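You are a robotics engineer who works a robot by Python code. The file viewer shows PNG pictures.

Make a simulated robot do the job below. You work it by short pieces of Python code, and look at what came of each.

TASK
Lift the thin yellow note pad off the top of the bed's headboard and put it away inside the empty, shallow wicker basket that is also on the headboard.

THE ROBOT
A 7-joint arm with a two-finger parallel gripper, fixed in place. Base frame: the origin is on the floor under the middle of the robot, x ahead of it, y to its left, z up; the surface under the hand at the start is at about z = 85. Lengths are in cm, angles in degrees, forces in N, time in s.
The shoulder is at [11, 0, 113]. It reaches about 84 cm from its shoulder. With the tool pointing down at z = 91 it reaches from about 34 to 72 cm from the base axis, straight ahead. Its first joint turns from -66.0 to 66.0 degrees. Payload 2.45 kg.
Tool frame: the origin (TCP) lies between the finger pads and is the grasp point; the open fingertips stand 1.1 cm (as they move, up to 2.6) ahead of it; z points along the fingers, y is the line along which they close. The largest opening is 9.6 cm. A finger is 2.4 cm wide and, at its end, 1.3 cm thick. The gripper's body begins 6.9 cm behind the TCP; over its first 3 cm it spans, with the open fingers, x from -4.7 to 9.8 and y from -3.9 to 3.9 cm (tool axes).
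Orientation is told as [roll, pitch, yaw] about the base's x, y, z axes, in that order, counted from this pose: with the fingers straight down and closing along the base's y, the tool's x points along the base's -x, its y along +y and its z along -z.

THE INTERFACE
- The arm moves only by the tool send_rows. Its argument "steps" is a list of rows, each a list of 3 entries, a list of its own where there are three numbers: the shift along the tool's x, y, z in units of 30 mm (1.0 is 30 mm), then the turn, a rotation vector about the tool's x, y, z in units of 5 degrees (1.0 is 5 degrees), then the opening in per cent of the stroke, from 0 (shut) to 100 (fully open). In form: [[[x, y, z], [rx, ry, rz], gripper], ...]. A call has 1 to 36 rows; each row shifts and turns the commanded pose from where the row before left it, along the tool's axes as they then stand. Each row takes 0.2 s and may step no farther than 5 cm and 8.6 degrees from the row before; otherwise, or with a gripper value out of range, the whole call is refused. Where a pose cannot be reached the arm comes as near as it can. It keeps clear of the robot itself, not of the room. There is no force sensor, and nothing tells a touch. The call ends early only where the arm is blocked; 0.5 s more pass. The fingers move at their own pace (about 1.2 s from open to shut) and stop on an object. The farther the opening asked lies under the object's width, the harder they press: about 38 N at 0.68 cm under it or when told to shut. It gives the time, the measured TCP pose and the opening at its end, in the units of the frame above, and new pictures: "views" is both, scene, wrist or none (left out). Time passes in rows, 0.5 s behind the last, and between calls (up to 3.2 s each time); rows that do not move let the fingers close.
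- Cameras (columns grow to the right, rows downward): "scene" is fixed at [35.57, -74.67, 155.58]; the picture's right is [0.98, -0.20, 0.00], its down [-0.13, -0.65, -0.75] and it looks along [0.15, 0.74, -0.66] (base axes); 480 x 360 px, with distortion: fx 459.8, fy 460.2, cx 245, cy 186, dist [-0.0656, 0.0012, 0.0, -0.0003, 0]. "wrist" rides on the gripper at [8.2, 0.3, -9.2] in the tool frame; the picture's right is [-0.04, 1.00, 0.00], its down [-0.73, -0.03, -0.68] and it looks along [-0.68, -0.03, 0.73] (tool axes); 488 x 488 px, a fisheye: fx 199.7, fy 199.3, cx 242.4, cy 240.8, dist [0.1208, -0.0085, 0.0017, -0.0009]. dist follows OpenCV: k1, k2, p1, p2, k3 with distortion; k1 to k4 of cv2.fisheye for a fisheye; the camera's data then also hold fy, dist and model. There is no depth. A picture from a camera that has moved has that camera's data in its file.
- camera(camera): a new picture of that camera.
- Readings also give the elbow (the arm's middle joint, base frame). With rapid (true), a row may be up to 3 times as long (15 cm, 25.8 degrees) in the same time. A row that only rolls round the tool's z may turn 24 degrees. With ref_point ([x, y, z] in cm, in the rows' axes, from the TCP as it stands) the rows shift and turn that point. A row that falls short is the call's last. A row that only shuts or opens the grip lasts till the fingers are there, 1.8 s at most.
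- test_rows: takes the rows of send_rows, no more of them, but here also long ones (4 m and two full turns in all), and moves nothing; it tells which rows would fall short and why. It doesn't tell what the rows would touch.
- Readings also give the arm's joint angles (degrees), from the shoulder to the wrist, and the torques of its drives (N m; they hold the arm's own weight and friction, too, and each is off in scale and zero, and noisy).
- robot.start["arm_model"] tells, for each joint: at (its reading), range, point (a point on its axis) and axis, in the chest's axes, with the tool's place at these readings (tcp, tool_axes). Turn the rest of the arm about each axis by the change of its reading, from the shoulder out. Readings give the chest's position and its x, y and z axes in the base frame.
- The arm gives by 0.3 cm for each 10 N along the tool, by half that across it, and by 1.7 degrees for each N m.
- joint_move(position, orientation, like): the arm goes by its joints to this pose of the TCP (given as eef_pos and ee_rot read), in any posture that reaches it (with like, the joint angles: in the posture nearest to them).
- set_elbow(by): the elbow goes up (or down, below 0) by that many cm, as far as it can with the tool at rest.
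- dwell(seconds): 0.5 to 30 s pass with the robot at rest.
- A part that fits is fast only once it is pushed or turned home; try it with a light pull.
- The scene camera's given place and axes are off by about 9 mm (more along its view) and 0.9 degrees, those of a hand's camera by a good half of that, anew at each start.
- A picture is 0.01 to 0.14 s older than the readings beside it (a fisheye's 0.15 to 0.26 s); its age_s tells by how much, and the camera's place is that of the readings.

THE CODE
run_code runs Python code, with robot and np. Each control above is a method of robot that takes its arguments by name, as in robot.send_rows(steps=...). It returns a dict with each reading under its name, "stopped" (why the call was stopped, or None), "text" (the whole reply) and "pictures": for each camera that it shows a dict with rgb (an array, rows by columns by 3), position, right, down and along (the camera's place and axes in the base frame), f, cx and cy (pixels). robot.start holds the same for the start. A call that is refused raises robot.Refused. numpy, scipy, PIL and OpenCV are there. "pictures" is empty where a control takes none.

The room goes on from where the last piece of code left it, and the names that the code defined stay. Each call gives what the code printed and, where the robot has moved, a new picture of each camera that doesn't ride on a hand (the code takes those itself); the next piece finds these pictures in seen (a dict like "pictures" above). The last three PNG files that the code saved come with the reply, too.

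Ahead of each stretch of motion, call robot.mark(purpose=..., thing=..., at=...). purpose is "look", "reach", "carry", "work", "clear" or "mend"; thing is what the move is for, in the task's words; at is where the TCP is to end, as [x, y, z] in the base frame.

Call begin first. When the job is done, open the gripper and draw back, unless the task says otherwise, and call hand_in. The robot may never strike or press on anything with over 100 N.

Request:
begin()

```text
The code runs in /workdir/runs/start0.
t: 0.0
eef_pos: [41.32, 10.35, 114.82]
ee_rot: [0.0, 0.0, 0.1]
finger_gap: 9.6
joint angles: [-18.1, 1.2, 0.8, 111.0, 0.0, 67.8, 18.9]
joint torques: [0.39, -6.79, -0.04, -5.26, 0.04, 0.13, 0.01]
elbow: [14.27, 1.02, 144.91]
chest position: [10.91, -0.04, 113.04]
chest axes: [[1.0, 0.0, 0.0], [0.0, 1.0, 0.0], [0.0, 0.0, 1.0]]
at 0 s; pictures: scene
```

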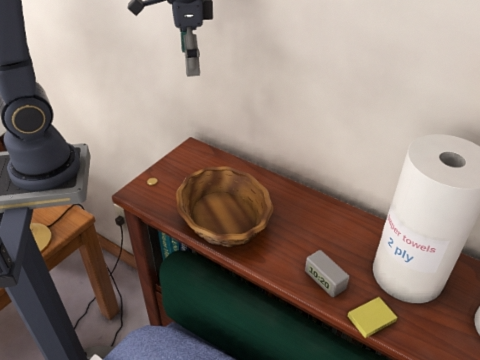

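```python
from PIL import Image
import cv2, json
print({k:v for k,v in robot.start.items() if k not in('pictures',)})
r=robot.camera(camera='scene'); s=r['pictures']['scene']
print({k:v for k,v in s.items() if k!='rgb'})
r2=robot.camera(camera='wrist'); w=r2['pictures']['wrist']
print({k:v for k,v in w.items() if k!='rgb'})
Image.fromarray(s['rgb']).resize((1440,1080),Image.LANCZOS).save('s0.png')
Image.fromarray(w['rgb']).resize((976,976),Image.LANCZOS).save('w0.png')
s0=s;w0=w
```

```text
{'stopped': None, 'text': 't: 0.0\neef_pos: [41.32, 10.35, 114.82]\nee_rot: [0.0, 0.0, 0.1]\nfinger_gap: 9.6\njoint angles: [-18.1, 1.2, 0.8, 111.0, 0.0, 67.8, 18.9]\njoint torques: [0.39, -6.79, -0.04, -5.26, 0.04, 0.13, 0.01]\nelbow: [14.27, 1.02, 144.91]\nchest position: [10.91, -0.04, 113.04]\nchest axes: [[1.0, 0.0, 0.0], [0.0, 1.0, 0.0], [0.0, 0.0, 1.0]]', 't': 0.0, 'eef_pos': [41.32, 10.35, 114.82], 'ee_rot': [0.0, 0.0, 0.1], 'finger_gap': 9.6, 'joint angles': [-18.1, 1.2, 0.8, 111.0, 0.0, 67.8, 18.9], 'joint torques': [0.39, -6.79, -0.04, -5.26, 0.04, 0.13, 0.01], 'elbow': [14.27, 1.02, 144.91], 'chest position': [10.91, -0.04, 113.04], 'chest axes': [[1.0, 0.0, 0.0], [0.0, 1.0, 0.0], [0.0, 0.0, 1.0]], 'arm_model': {'at': [-18.08, 1.21, 0.8, 110.98, -0.02, 67.81, 18.88], 'range': [[-64.0, 64.0], [-84.0, 118.0], [-147.0, 147.0], [2.0, 147.0], [-164.0, 164.0], [-115.0, 115.0], [-172.0, 172.0]], 'point': [[0.0, 0.0, -11.6], [0.0, 0.0, 0.0], [0.19, 0.06, 9.67], [3.27, 1.11, 32.17], [12.61, 4.3, 31.15], [30.34, 10.37, 23.51], [30.34, 10.36, 17.01]], 'axis': [[0.0, 0.0, -1.0], [-0.3103, 0.9506, 0.0], [0.02, 0.0065, 0.9998], [-0.3235, 0.9462, 0.0003], [0.8761, 0.2996, -0.3776], [-0.3236, 0.9462, -0.0001], [0.0, -0.0001, -1.0]], 'slides': [False, False, False, False, False, False, False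], 'tcp': [30.34, 10.36, 1.85], 'tool_axes': [[-1.0, 0.0, 0.0], [0.0, 1.0, -0.0001], [0.0, -0.0001, -1.0]]}}
{'position': array([ 35.57, -74.67, 155.58]), 'right': array([ 0.9792, -0.2029,  0.    ]), 'down': array([-0.1339, -0.6461, -0.7514]), 'along': array([ 0.1525,  0.7358, -0.6598]), 'f': 459.8, 'cx': 245.0, 'cy': 186.0, 'fy': 460.2, 'dist': array([-0.0656,  0.0012,  0.    , -0.0003,  0.    ]), 'model': 'radial', 'age_s': 0.04}
{'position': array([ 33.2 ,  10.61, 124.12]), 'right': array([0.0387, 0.9993, 0.0017]), 'down': array([ 0.7327, -0.0296,  0.6799]), 'along': array([ 0.6794, -0.025 , -0.7333]), 'f': 199.7, 'cx': 242.4, 'cy': 240.8, 'fy': 199.3, 'dist': array([ 0.1208, -0.0085,  0.0017, -0.0009]), 'model': 'fisheye', 'age_s': 0.192}
at 0 s; pictures: s0.png, w0.png
```

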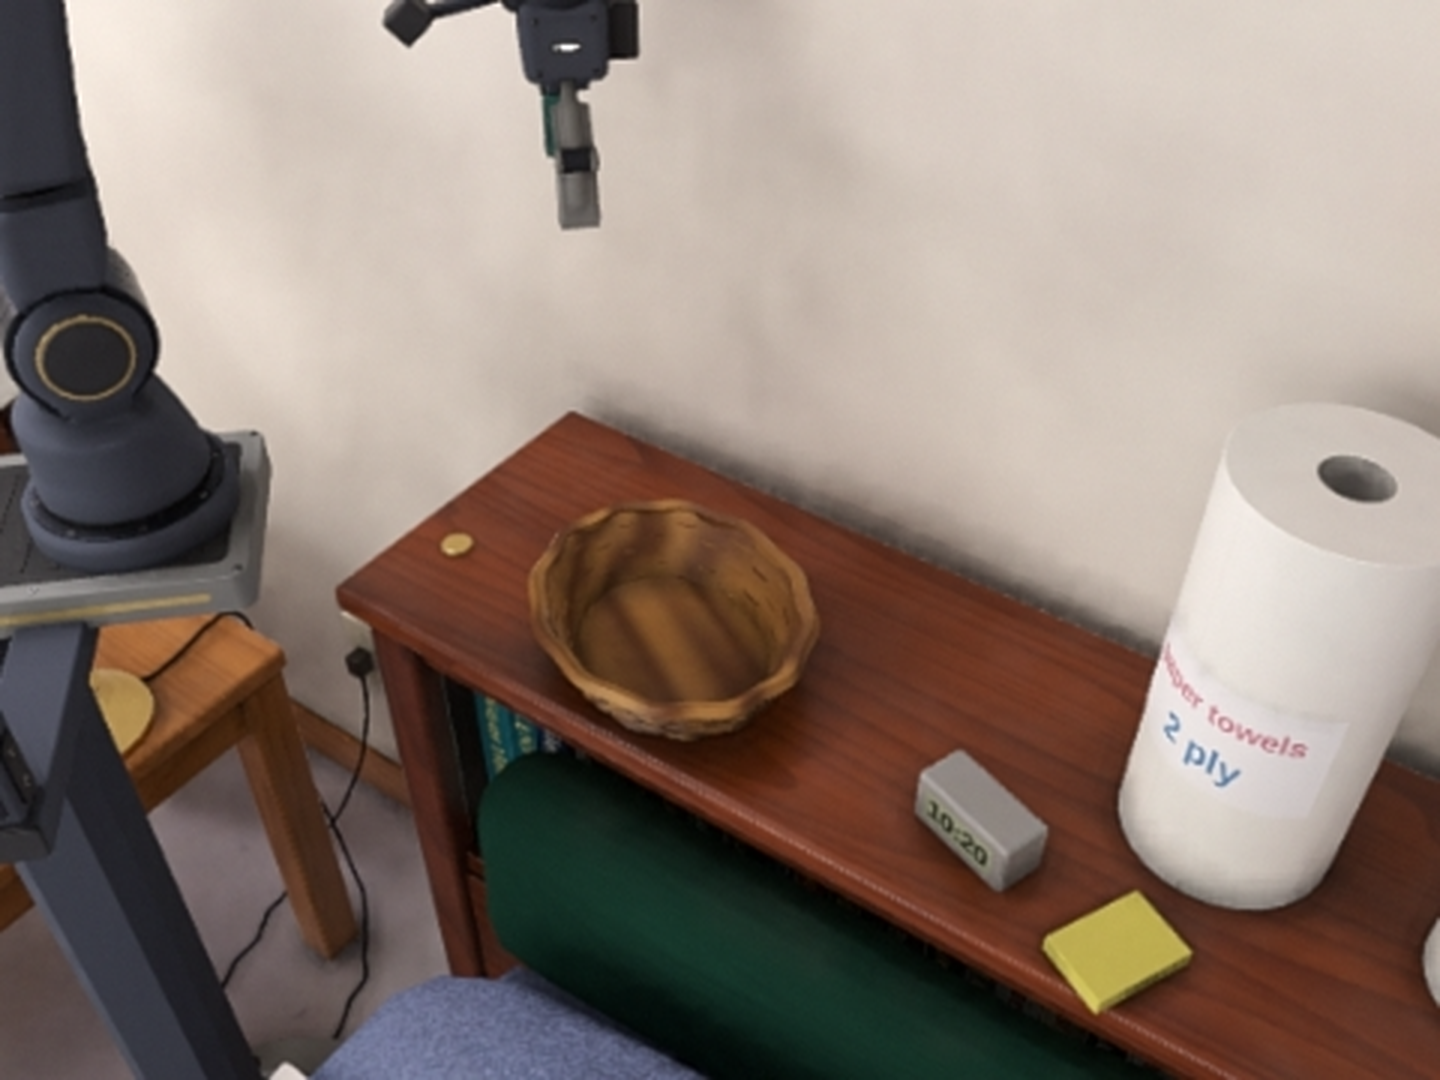

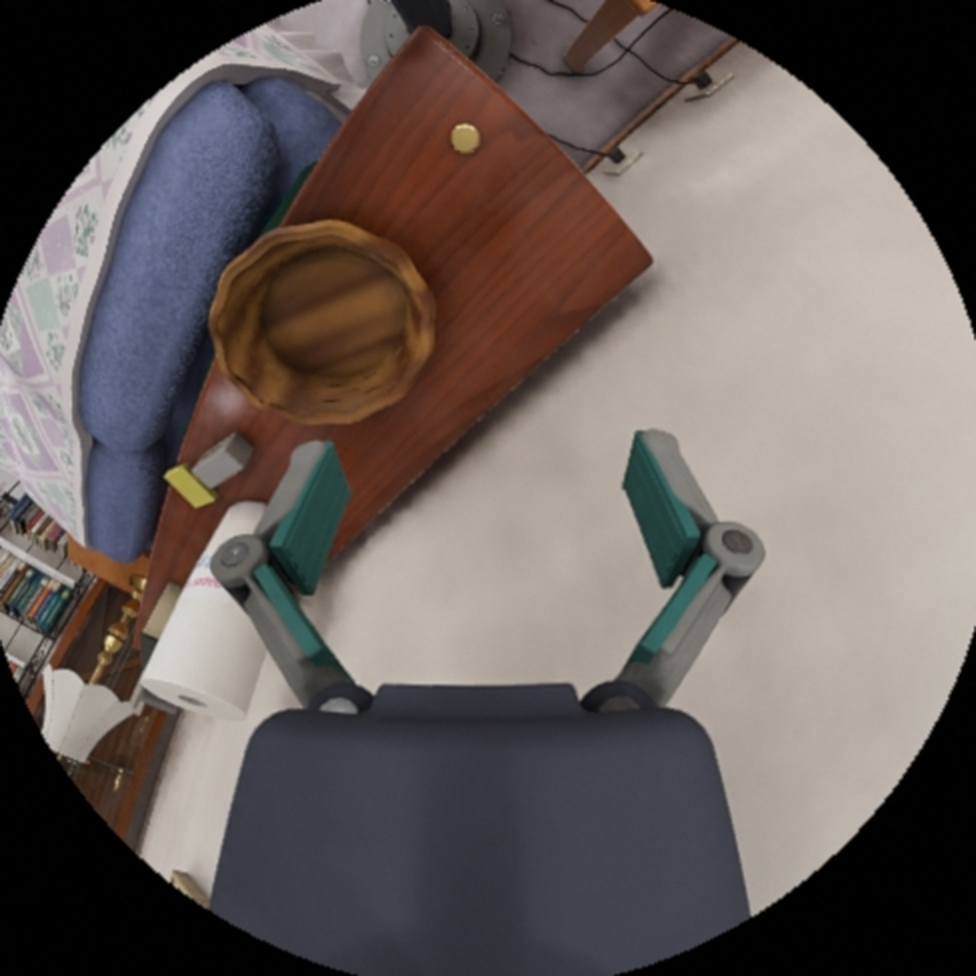

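```python
def ray(c,u,v):
    K=np.array([[c['f'],0,c['cx']],[0,c['fy'],c['cy']],[0,0,1.]])
    p=np.array([[[u,v]]],float)
    if c['model']=='fisheye':
        x=(u-c['cx'])/c['f'];y=(v-c['cy'])/c['fy'];rd=np.hypot(x,y);k=c['dist']
        th=rd
        for _ in range(30):
            f=th*(1+k[0]*th**2+k[1]*th**4+k[2]*th**6+k[3]*th**8)-rd
            df=1+3*k[0]*th**2+5*k[1]*th**4+7*k[2]*th**6+9*k[3]*th**8
            th-=f/df
        d=np.array([x/rd*np.sin(th),y/rd*np.sin(th),np.cos(th)])
    else:
        q=cv2.undistortPoints(p,K,np.array(c['dist']))[0,0]; d=np.array([q[0],q[1],1])
    d=d[0]*c['right']+d[1]*c['down']+d[2]*c['along']
    return np.array(c['position'],float),d/np.linalg.norm(d)
def proj(c,P):
    q=np.array(P,float)-c['position']; x,y,z=q@c['right'],q@c['down'],q@c['along'];k=c['dist']
    if c['model']=='fisheye':
        r=np.hypot(x,y);th=np.arctan2(r,z);td=th*(1+k[0]*th**2+k[1]*th**4+k[2]*th**6+k[3]*th**8)
        return np.array([c['cx']+c['f']*td*x/r,c['cy']+c['fy']*td*y/r])
    x/=z;y/=z;r2=x*x+y*y;m=1+k[0]*r2+k[1]*r2**2+k[4]*r2**3
    return np.array([c['cx']+c['f']*(x*m+2*k[2]*x*y+k[3]*(r2+2*x*x)),c['cy']+c['fy']*(y*m+k[2]*(r2+2*y*y)+2*k[3]*x*y)])
def onz(c,u,v,z):
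    o,d=ray(c,u,v);return o+d*(z-o[2])/d[2]
def tri(obs):
    A=np.zeros((3,3));b=np.zeros(3);R=[ray(*o) for o in obs]
    for o,d in R:
        M=np.eye(3)-np.outer(d,d);A+=M;b+=M@o
    P=np.linalg.solve(A,b)
    return P.round(2),[round(float(np.linalg.norm(np.cross(P-o,d))),2) for o,d in R]
def crop(c,x0,y0,x1,y1,k,name):
    Image.fromarray(c['rgb'][y0:y1,x0:x1]).resize(((x1-x0)*k,(y1-y0)*k),Image.BICUBIC).save(name)
S=lambda u,v:(s0,(u+.5)/3-.5,(v+.5)/3-.5)
W=lambda u,v:(w0,(u+.5)/2-.5,(v+.5)/2-.5)
print('coin',tri([S(457,544),W(465,138)]))
print('corner front',tri([S(338,590),W(423,26)]))
print('corner back',tri([S(572,411),W(653,261)]))
print('pad',tri([S(1117,948),W(190,486)]))
print('roll top',tri([S(1357,478),W(192,700)]))
crop(s0,290,235,420,345,9,'a.png')
crop(w0,70,200,150,280,12,'b.png')
```

```text
coin (array([30.9 ,  9.14, 85.92]), [0.1, 0.1])
corner front (array([21.71,  6.4 , 85.2 ]), [0.13, 0.13])
corner back (array([41.56, 26.33, 85.01]), [0.14, 0.14])
pad (array([ 67.08, -34.86,  85.78]), [0.51, 0.51])
roll top (array([ 78.08, -27.05, 112.93]), [0.3, 0.3])
at 0 s; pictures: a.png, b.png
```

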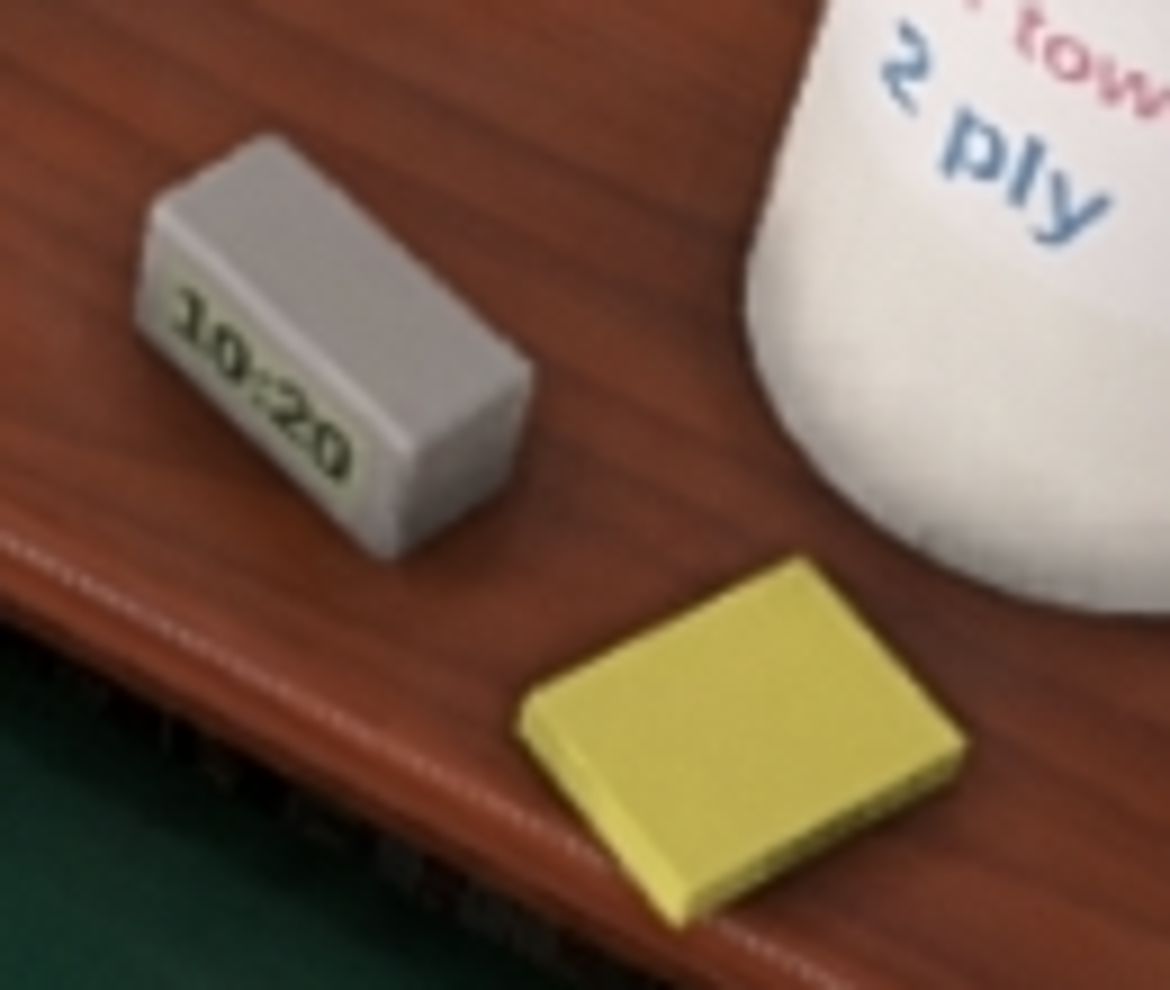

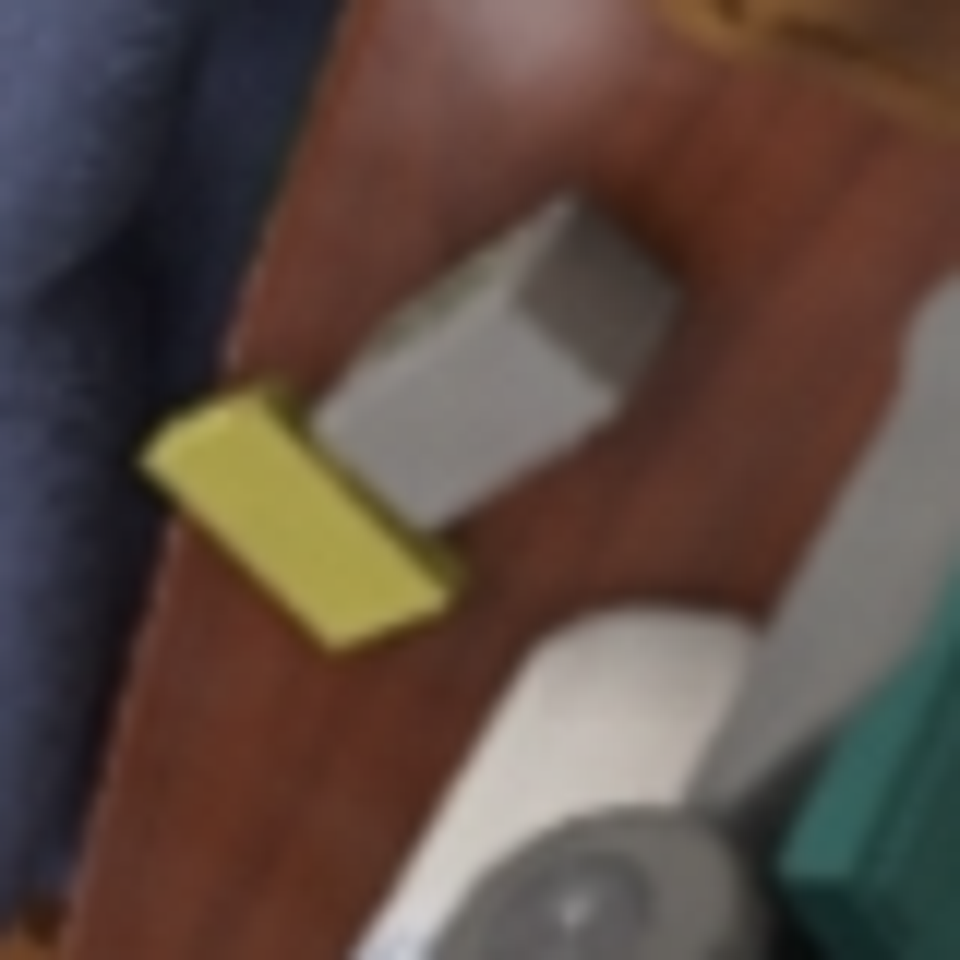

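```python
A=lambda u,v:(s0,290+(u+.5)/9-.5,235+(v+.5)/9-.5)
B=lambda u,v:(w0,70+(u+.5)/12-.5,200+(v+.5)/12-.5)
for n,a,b in [('padNW',(527,697),(248,395)),('padNE',(802,553),(450,603)),('padSE',(970,742),(333,655)),('padSW',(686,897),(145,465)),
 ('clk1',(152,208),(505,298)),('clk2',(272,130),(622,405)),('clk3',(535,368),(425,535)),('clk4',(410,450),(312,428)),('clkb',(137,320),(570,190))]:
    print(n,tri([A(*a),B(*b)]),onz(*A(*a),86.3).round(1))
print('bottom',onz(*A(517,728),85.2),onz(*A(678,930),85.2),onz(*A(962,775),85.2))
print('edge',[onz(*A(*p),85.2).round(1) for p in [(0,540),(400,760),(830,985)]])
print('roll base',[onz(*A(*p),85.2).round(1) for p in [(745,290),(800,450),(950,560),(1150,612)]])
print('roll top',[onz(*S(*p),113).round(1) for p in [(1225,450),(1270,525),(1400,567),(1330,403),(1260,412)]])
print('basket rim')
for z in (90,91,92,93):
    ps=np.array([onz(*S(*p),z) for p in [(530,585),(560,530),(670,500),(760,530),(818,615),(790,685),(690,720),(580,685)]])
    pw=np.array([onz(*W(*p),z) for p in [(210,315),(240,255),(320,219),(400,250),(437,325),(405,395),(330,424),(250,398)]])
    for p in (ps,pw):
        M=np.c_[2*p[:,:2],np.ones(len(p))];x=np.linalg.lstsq(M,(p[:,:2]**2).sum(1),rcond=None)[0]
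        print(z,x[:2].round(1),np.sqrt(x[2]+x[0]**2+x[1]**2).round(1))
```

```text
padNW (array([ 62.89, -33.61,  86.24]), [0.36, 0.36]) [ 62.5 -33.8  86.3]
padNE (array([ 69.73, -31.47,  86.19]), [0.5, 0.5]) [ 69.1 -31.8  86.3]
padSE (array([ 71.29, -36.25,  86.25]), [0.65, 0.65]) [ 70.6 -36.6  86.3]
padSW (array([ 64.56, -38.24,  86.21]), [0.65, 0.65]) [ 63.8 -38.6  86.3]
clk1 (array([ 58.55, -22.29,  88.89]), [0.42, 0.42]) [ 59.  -20.5  86.3]
clk2 (array([ 61.59, -20.83,  88.92]), [0.33, 0.33]) [ 62.3 -18.9  86.3]
clk3 (array([ 64.9 , -27.88,  88.96]), [0.47, 0.47]) [ 65.6 -26.3  86.3]
clk4 (array([ 61.72, -29.26,  88.89]), [0.43, 0.43]) [ 62.3 -27.7  86.3]
clkb (array([ 58.45, -22.48,  85.38]), [0.37, 0.37]) [ 57.8 -23.3  86.3]
bottom [ 62.46982823 -33.79159255  85.2       ] [ 63.87029026 -38.63026963  85.2       ] [ 70.63095361 -36.67742461  85.2       ]
edge [array([ 53.7, -27.4,  85.2]), array([ 60. , -34. ,  85.2]), array([ 66.2, -40.3,  85.2])]
roll base [array([ 71.3, -24.5,  85.2]), array([ 70.7, -28.7,  85.2]), array([ 72.6, -32. ,  85.2]), array([ 76. , -34. ,  85.2])]
roll top [array([ 72. , -23.9, 113. ]), array([ 71.4, -30. , 113. ]), array([ 76. , -34.1, 113. ]), array([ 79.8, -21.1, 113. ]), array([ 75.5, -21.2, 113. ])]
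basket rim
90 [45.4 -4.9] 10.7
90 [45.9 -5.1] 10.5
91 [45.3 -6. ] 10.5
91 [45.5 -4.7] 10.2
92 [45.1 -7.1] 10.4
92 [45.1 -4.2] 9.9
93 [45.  -8.1] 10.2
93 [44.8 -3.8] 9.6
at 0 s; pictures: none, as the robot has not moved
```

```python
from scipy.spatial.transform import Rotation as Rot, Slerp
R0=np.diag([-1.,1,-1])
def RR(rpy): return Rot.from_euler('xyz',rpy,degrees=True).as_matrix()@R0
def rows_from(poses,p,R):
    out=[]
    for q,Q,g in poses:
        out.append([(R.T@(q-p)/3).tolist(),(np.degrees(Rot.from_matrix(R.T@Q).as_rotvec())/5).tolist(),float(g)])
        p,R=q,Q
    return out
def line(p0,Ra,g0,p1,Rb,g1,n,ease=True):
    sl=Slerp([0,1],Rot.from_matrix([Ra,Rb]));out=[]
    for i in range(1,n+1):
        t=i/n
        if ease:t=0.5-0.5*np.cos(np.pi*t)
        out.append((p0+(np.array(p1)-p0)*t,sl(t).as_matrix(),g0+(g1-g0)*t))
    return out
cp=np.array(robot.start['eef_pos']);cR=RR(robot.start['ee_rot']);cg=100
for t in (10,13,16,19,22):
    Q=RR([0,-t,17]);G=np.array([67,-35,85.3])-Q[:,2]*2.3+[0,0,0.5]
    pre=G-Q[:,2]*10
    ps=line(cp,cR,100,pre,Q,80,20)+line(pre,Q,80,G,Q,80,5)
    print(t,G.round(1),robot.test_rows(steps=rows_from(ps,cp,cR))['text'])
crop(s0,115,0,235,90,9,'a.png')
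crop(w0,90,200,400,380,4,'b.png')
```

```text
10 [ 66.6 -35.1  88.1] would fall short: row 20, 23, 25 (row 20: joint 4 at its end (1 is at the shoulder); short by 0.5 cm and 0.0 degrees; no clear posture reaches the last pose from here; it does with the tool turned by [-28.0, -9.0, -5.0] degrees about the base axes)
13 [ 66.5 -35.2  88. ] would fall short: row 25 (row 25: the arm is stretched; short by 1.0 cm and 0.0 degrees; no clear posture reaches the last pose from here; it does with the tool turned by [-7.0, -13.0, -2.0] degrees about the base axes)
16 [ 66.4 -35.2  88. ] every row is in reach
19 [ 66.3 -35.2  88. ] every row is in reach
22 [ 66.2 -35.3  87.9] every row is in reach
at 0 s; pictures: scene, a.png, b.png
```

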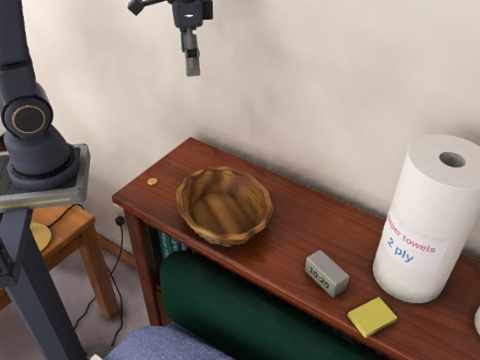

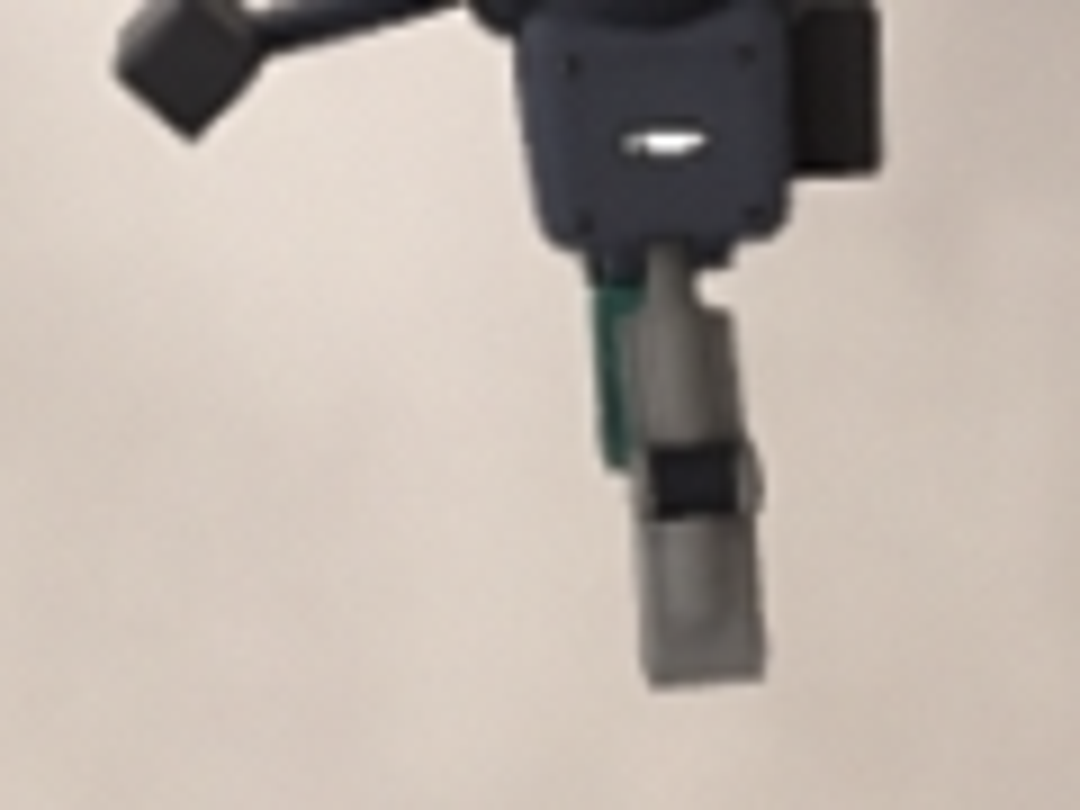

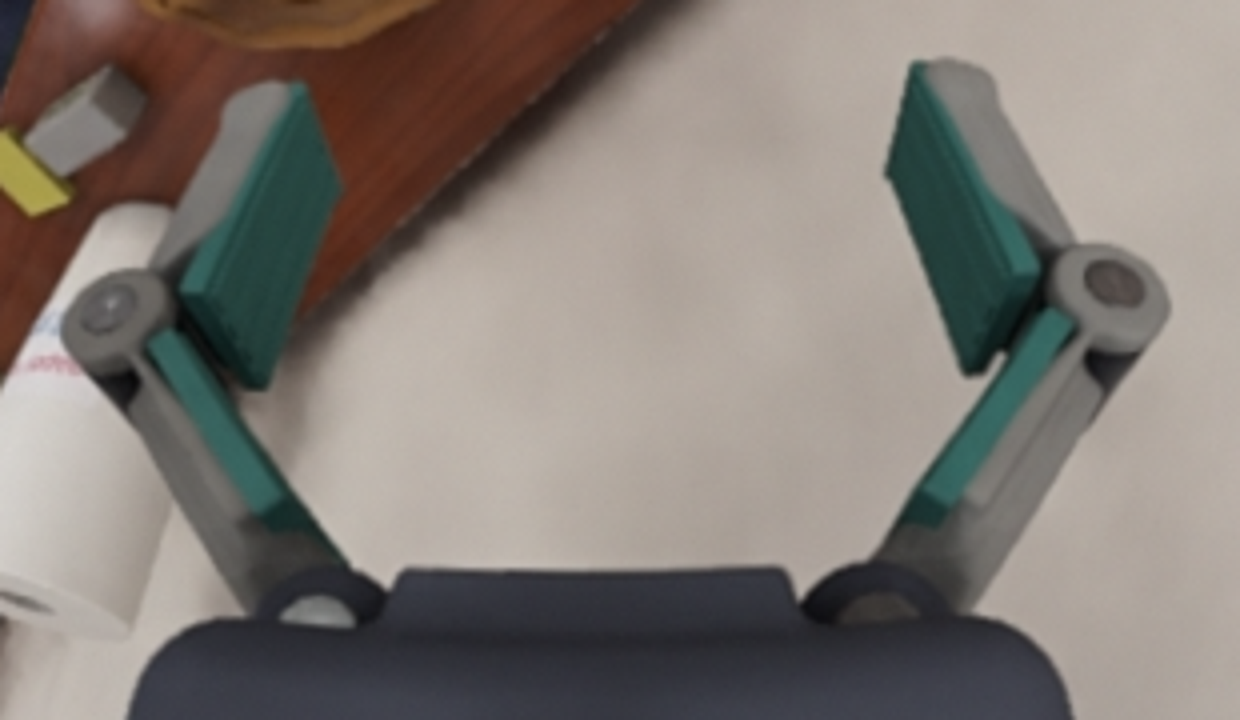

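```python
def go(ps,views='both'):
    global cp,cR,cg
    rows=rows_from(ps,cp,cR)
    r=robot.send_rows(steps=rows,views=views)
    cp,cR,cg=ps[-1]
    print(r['text'],'\nstopped',r['stopped'],'cmd',cp.round(2))
    return r
Q=RR([0,-20,17]);G=np.array([67,-35,85.3])-Q[:,2]*2.3+[0,0,0.5]
pre=G-Q[:,2]*9
ps=line(cp,cR,100,pre,Q,75,20)
# slight upward bow
ps=[(p+np.array([0,0,2.5])*np.sin(np.pi*np.linalg.norm(p-cp)/np.linalg.norm(pre-cp)),R,g) for p,R,g in ps]
t=robot.test_rows(steps=rows_from(ps,cp,cR))['text'];print(t)
assert 'every row' in t
robot.mark(purpose='reach',thing='yellow note pad',at=pre.round(1).tolist())
r1=go(ps,'none')
r1=robot.camera(camera='wrist');w1=r1['pictures']['wrist'];print(r1['text'])
Image.fromarray(w1['rgb']).resize((976,976),Image.LANCZOS).save('w1.png')
```

```text
every row is in reach
t: 4.5
eef_pos: [63.23, -36.12, 96.5]
ee_rot: [0.0, -19.7, 16.6]
finger_gap: 7.29
joint angles: [38.7, 64.2, -4.1, 46.0, 23.4, 60.6, -66.7]
joint torques: [0.36, -17.23, -0.14, -5.21, 0.37, -0.15, -0.03]
elbow: [34.49, -19.25, 124.71]
joints allow a turn about the tool's z of: [250.0, -120.0]
chest position: [10.91, -0.04, 113.04]
chest axes: [[1.0, 0.0, 0.0], [0.0, 1.0, 0.0], [0.0, 0.0, 1.0]] 
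stopped None cmd [ 63.3  -36.13  96.42]
taken
at 4 s; pictures: scene, w1.png
```

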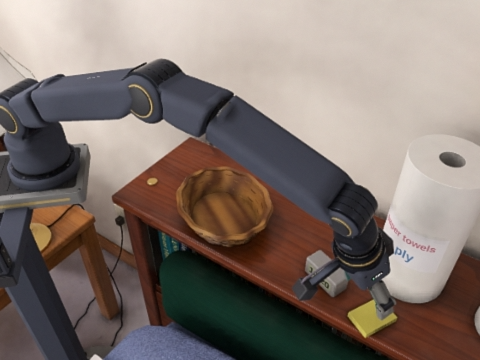

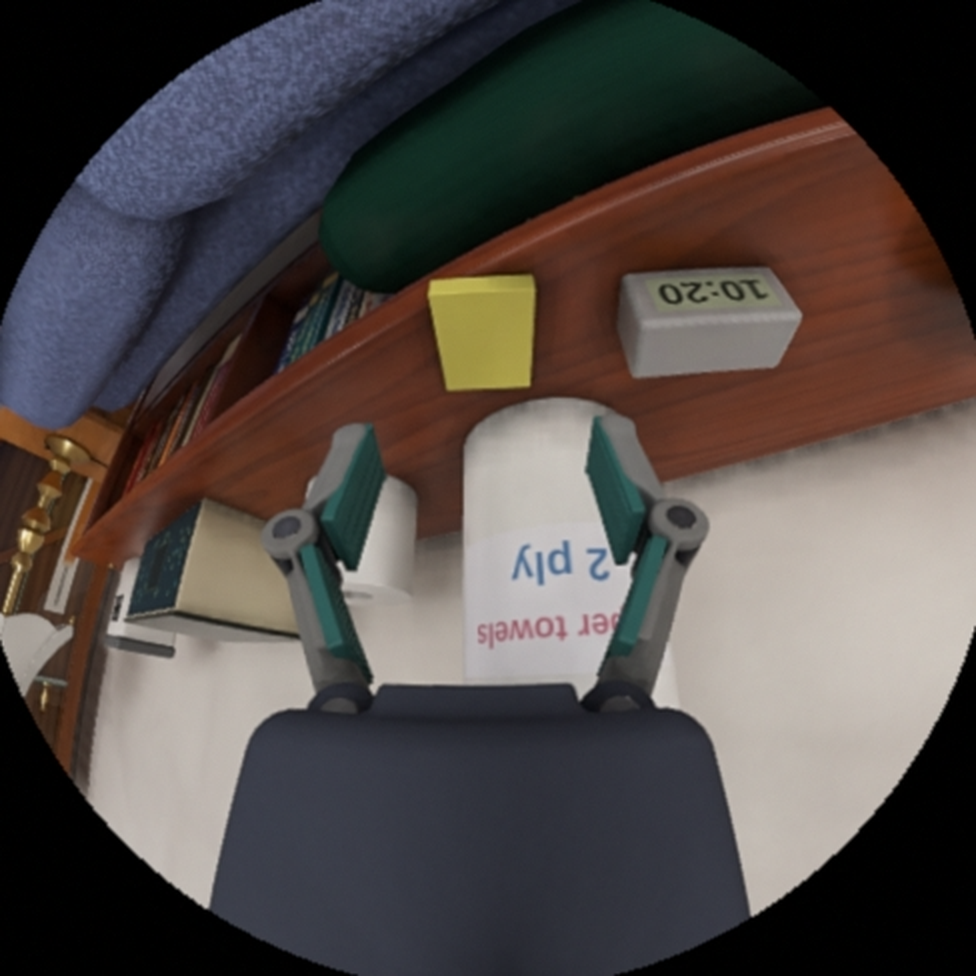

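```python
s1=seen['scene']
crop(w1,200,125,290,205,12,'a.png')
crop(w1,125,195,365,365,6,'b.png')
crop(s1,285,235,420,345,9,'c.png')
print({k:v for k,v in w1.items() if k!='rgb'})
```

```text
{'position': array([ 52.78, -38.88, 102.36]), 'right': array([-0.2501,  0.9681,  0.0131]), 'down': array([0.4478, 0.1036, 0.8881]), 'along': array([ 0.8584,  0.228 , -0.4595]), 'f': 199.7, 'cx': 242.4, 'cy': 240.8, 'fy': 199.3, 'dist': array([ 0.1208, -0.0085,  0.0017, -0.0009]), 'model': 'fisheye', 'age_s': 0.22}
at 4 s; pictures: a.png, b.png, c.png
```

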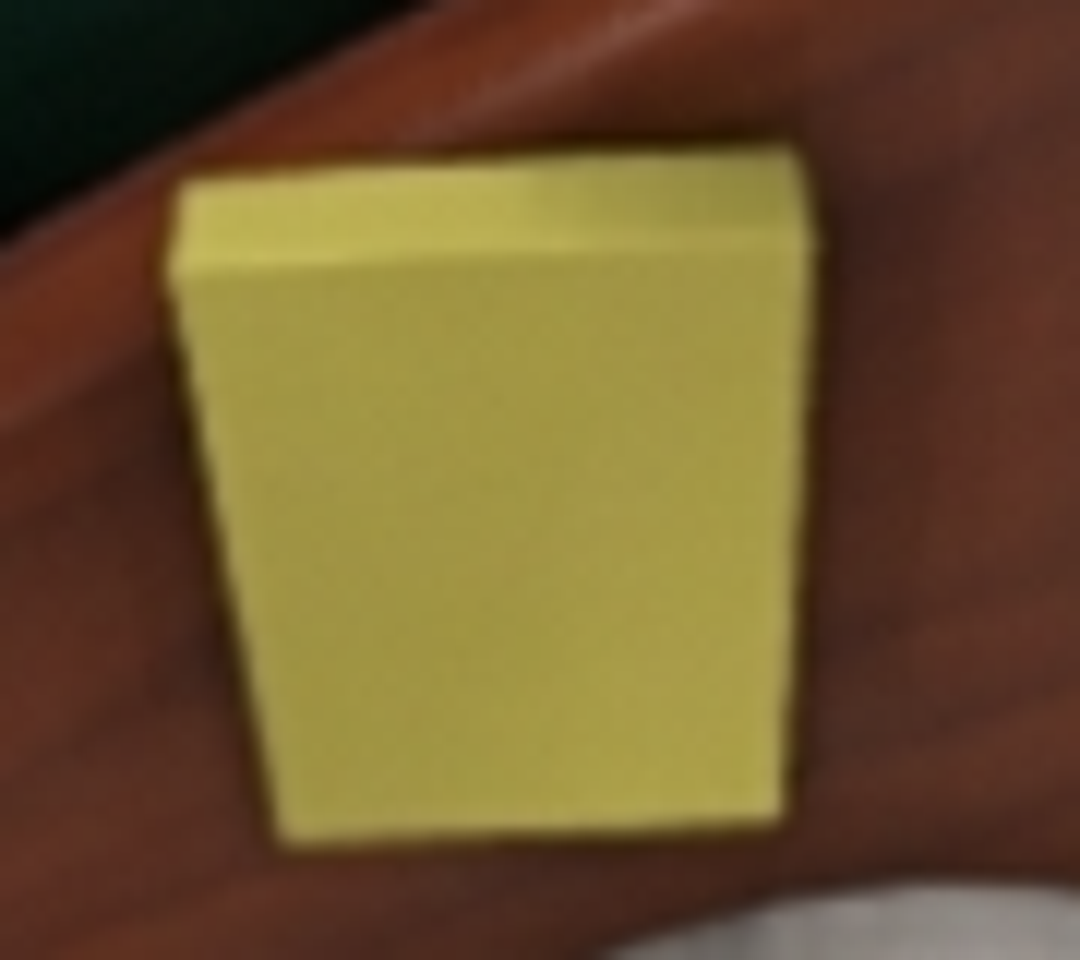

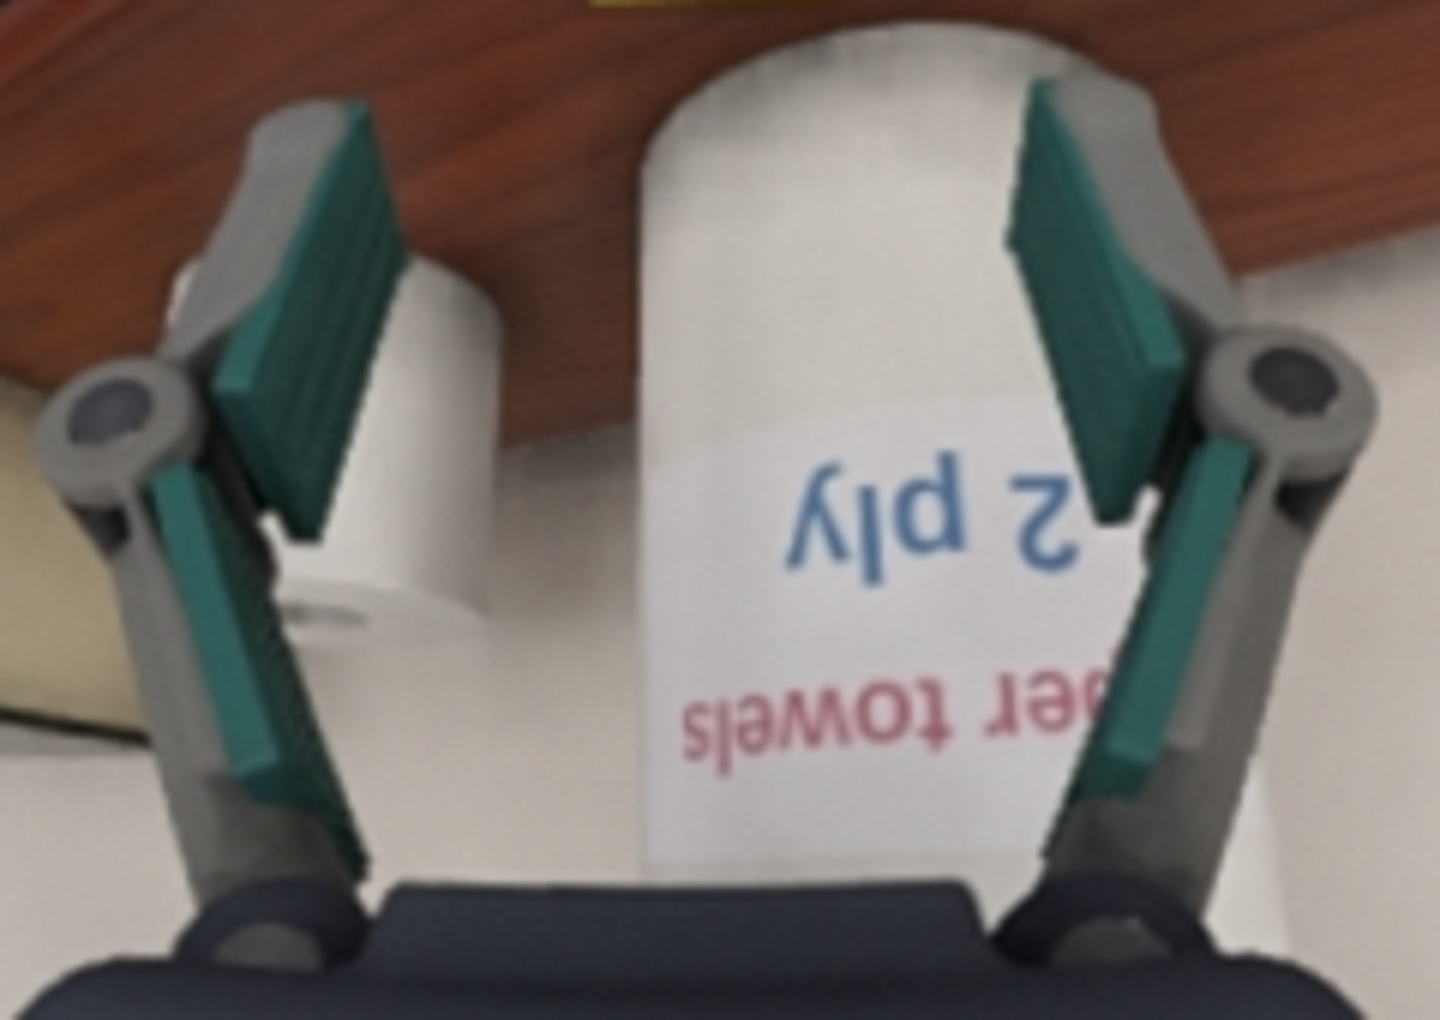

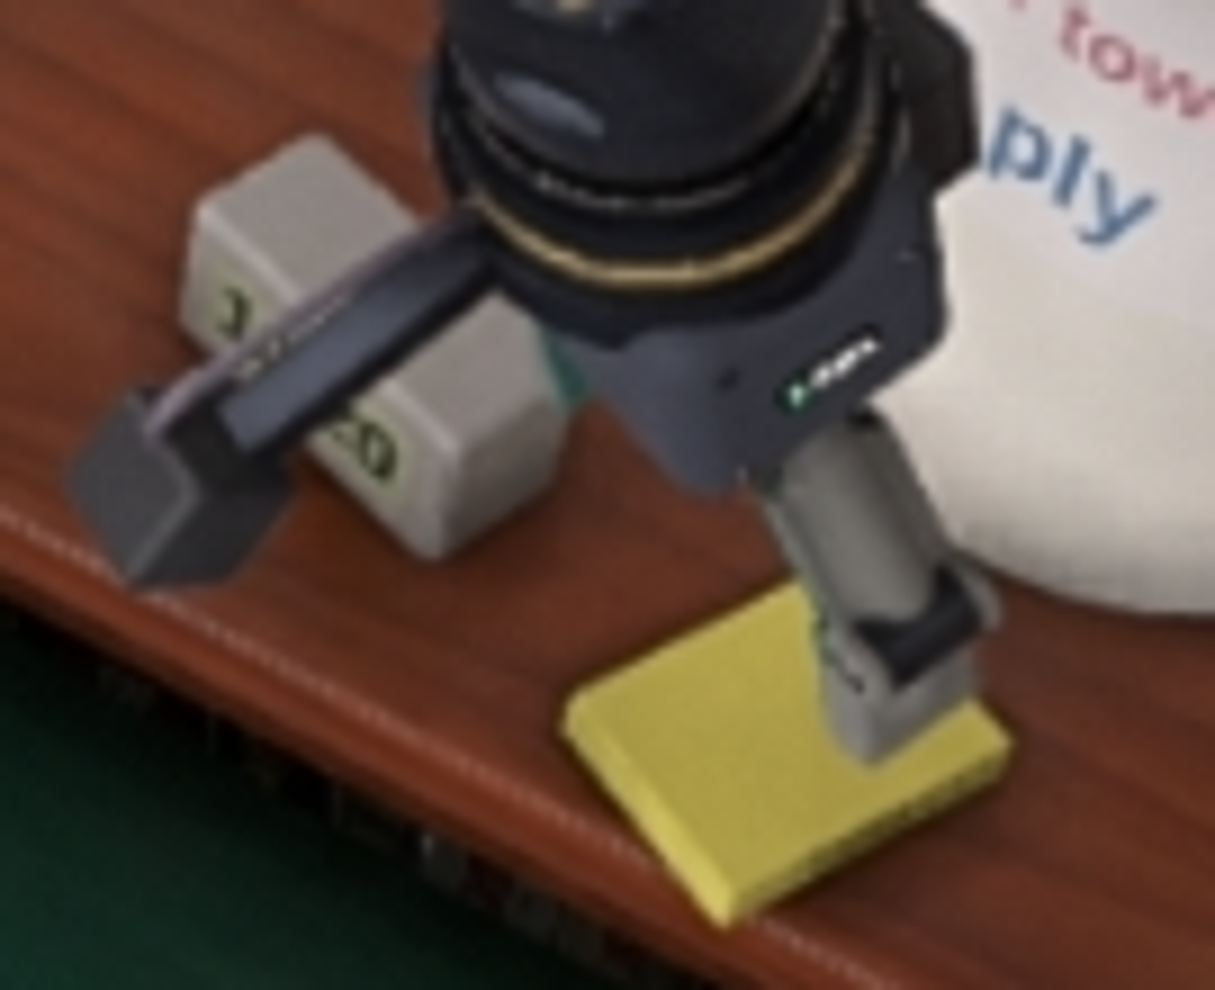

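```python
from scipy.optimize import least_squares
C=lambda u,v:(w1,200+(u+.5)/12-.5,125+(v+.5)/12-.5)
px=lambda x0,y0,k:(lambda u,v:np.array([x0+(u+.5)/k-.5,y0+(v+.5)/k-.5]))
a_=px(290,235,9);b_=px(70,200,12);c_=px(200,125,12);f0=px(90,200,4);f1=px(125,195,6);S_=px(0,0,3);W_=px(0,0,2);c1=px(285,235,9)
T={'w0':(np.array([41.32,10.35,114.82]),RR([0,0,.1])),'w1':(np.array([63.23,-36.12,96.5]),RR([0,-19.7,16.6]))}
CAM={'s':s0,'w0':w0,'w1':w1}
def adj(n,x):
    c=dict(CAM[n])
    if n=='s': dp=x[0:3];dR=Rot.from_rotvec(np.radians(x[3:6])).as_matrix()
    else:
        R=T[n][1];dp=R@x[6:9];dR=Rot.from_rotvec(R@np.radians(x[9:12])).as_matrix()
    c['position']=c['position']+dp
    for k in('right','down','along'):c[k]=dR@c[k]
    return c
def padpt(x,su,sv,top):
    cx,cy,z,yaw,L,Wd,H=x[12:19];a=np.radians(yaw)
    return np.array([cx,cy,z+H*top])+su*L/2*np.array([np.cos(a),np.sin(a),0])+sv*Wd/2*np.array([-np.sin(a),np.cos(a),0])
padobs=[('s',(-1,1,1),a_(527,697)),('s',(1,1,1),a_(802,553)),('s',(1,-1,1),a_(970,742)),('s',(-1,-1,1),a_(686,897)),('s',(-1,1,0),a_(517,728)),('s',(-1,-1,0),a_(678,930)),
('w0',(-1,1,1),b_(248,395)),('w0',(1,1,1),b_(450,603)),('w0',(1,-1,1),b_(333,655)),('w0',(-1,-1,1),b_(145,465)),
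('w1',(-1,1,1),c_(817,240)),('w1',(1,1,1),c_(785,822)),('w1',(1,-1,1),c_(280,850)),('w1',(-1,-1,1),c_(166,272)),('w1',(-1,1,0),c_(797,145)),('w1',(-1,-1,0),c_(181,183))]
pts={'coin':[('s',S_(457,544)),('w0',W_(465,138))],'cf':[('s',S_(338,590)),('w0',W_(423,26))],'cb':[('s',S_(572,411)),('w0',W_(653,261))],
'k1':[('s',a_(152,208)),('w0',b_(505,298)),('w1',W_(802,313))],'k2':[('s',a_(272,130)),('w0',b_(622,405)),('w1',W_(778,367))],
'k3':[('s',a_(535,368)),('w0',b_(425,535)),('w1',W_(632,378))],'k4':[('s',a_(410,450)),('w0',b_(312,428)),('w1',W_(636,318))]}
names=list(pts)
P0=[tri([(CAM[n],*p) for n,p in pts[k]])[0] for k in names]
fing=[('w0',1,-4.8,f0(304,82)),('w0',1,4.8,f0(912,62)),('w0',-1,-4.8,f0(342,187)),('w0',-1,4.8,f0(886,172)),
('w1',1,-3.645,f1(367,101)),('w1',1,3.645,f1(1033,79)),('w1',-1,-3.645,f1(408,258)),('w1',-1,3.645,f1(1006,243))]
def res(x):
    c={n:adj(n,x) for n in CAM};r=[]
    r+=list(x[0:3]/.7)+list(x[3:6]/.6)+list(x[6:9]/.35)+list(x[9:12]/.35)
    for n,k,p in padobs:r+=list((proj(c[n],padpt(x,*k))-p)/(.5 if n!='w0' else .8))
    for i,k in enumerate(names):
        P=x[22+3*i:25+3*i]
        for n,p in pts[k]:r+=list((proj(c[n],P)-p)/1.0)
        if k in('cf','cb'):r.append((P[2]-x[14]+.1)/.2)
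    for n,sx,y,p in fing:
        z=x[19] if n=='w0' else x[20]
        r+=list((proj(c[n],T[n][0]+T[n][1]@np.array([sx*x[21],y,z]))-p)/.6)
    r.append((x[19]-1.05)/.1);r.append((x[21]-1.1)/.15)
    return np.array(r)
x0=np.r_[np.zeros(12),67,-35,85.2,17,7.1,5,1.1,1.1,1.9,1.1,np.ravel(P0)]
sol=least_squares(res,x0);x=sol.x;sd=np.sqrt(np.diag(np.linalg.inv(sol.jac.T@sol.jac)))
np.set_printoptions(suppress=True,linewidth=150)
print('cams',x[:12].round(2));print('pad',x[12:19].round(2),sd[12:19].round(2));print('fing',x[19:22].round(2));print(x[22:].reshape(-1,3).round(2));print(sol.cost,np.abs(sol.fun).max())
print(sol.fun.round(1))
```

```text
cams [ 0.39 -0.26  0.15 -0.22 -0.45  0.79  0.17  0.09  0.38  0.03  0.32  0.08]
pad [ 67.23 -34.87  84.58  17.44   7.02   5.06   1.25] [0.14 0.06 0.2  0.32 0.08 0.05 0.07]
fing [1.02 2.07 1.17]
[[ 30.57   9.2   85.16]
 [ 21.31   6.4   84.43]
 [ 41.14  26.4   84.47]
 [ 58.43 -22.26  88.4 ]
 [ 61.53 -20.75  88.58]
 [ 64.94 -27.87  88.51]
 [ 61.77 -29.45  88.19]]
11.11155532002707 1.8435175264851296
[ 0.6 -0.4  0.2 -0.4 -0.7  1.3  0.5  0.3  1.1  0.1  0.9  0.2 -0.1 -0.6 -0.2 -0.2 -0.1 -0.2  0.9 -0.3 -0.1  0.4 -0.   0.   0.9  1.1  0.1  0.2 -0.2
 -0.6 -0.5 -0.4 -0.5 -0.5 -0.5  0.5  0.5 -0.5  0.1 -0.1  0.5  0.3 -0.4 -0.3  0.2 -0.  -0.  -0.1  0.1 -0.3 -0.2 -0.1 -0.3 -0.5  0.1 -0.   0.3 -0.
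 -0.4  0.1 -0.1 -0.7 -0.2  0.4 -0.4 -0.2  0.   0.2 -0.2 -0.   0.1  0.2  0.  -0.1  0.1  0.1  0.1  1.8  0.  -0.6  0.6  0.8  0.3  0.1  0.9 -0.4  0.2
  0.3  0.4 -0.5 -0.3  0.3 -1.   0.1  0.   0.4 -0.5 -0.4 -0.3  0.5]
at 4 s; pictures: none, as the robot has not moved
```

```python
Q=RR([0,-20,17.6]);G=np.array([66.7,-35.04,87.62])
ps=line(cp,cR,75,G,Q,75,8)
t=robot.test_rows(steps=rows_from(ps,cp,cR))['text'];print(t)
assert 'every row' in t
robot.mark(purpose='reach',thing='yellow note pad',at=G.round(1).tolist())
r2=go(ps,'none')
w2=robot.camera(camera='wrist')['pictures']['wrist']
Image.fromarray(w2['rgb']).resize((976,976),Image.LANCZOS).save('w2.png')
crop(w2,160,160,325,300,8,'a.png')
```

```text
every row is in reach
t: 6.5
eef_pos: [66.65, -34.93, 87.62]
ee_rot: [-0.1, -19.8, 17.7]
finger_gap: 7.29
joint angles: [36.5, 81.1, -3.7, 28.2, 22.7, 60.8, -63.9]
joint torques: [0.51, -17.76, 0.18, -5.32, 0.38, -0.18, -0.05]
elbow: [36.93, -19.27, 115.01]
joints allow a turn about the tool's z of: [240.0, -110.0]
chest position: [10.91, -0.04, 113.04]
chest axes: [[1.0, 0.0, 0.0], [0.0, 1.0, 0.0], [0.0, 0.0, 1.0]] 
stopped None cmd [ 66.7  -35.04  87.62]
at 6 s; pictures: scene, w2.png, a.png
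```

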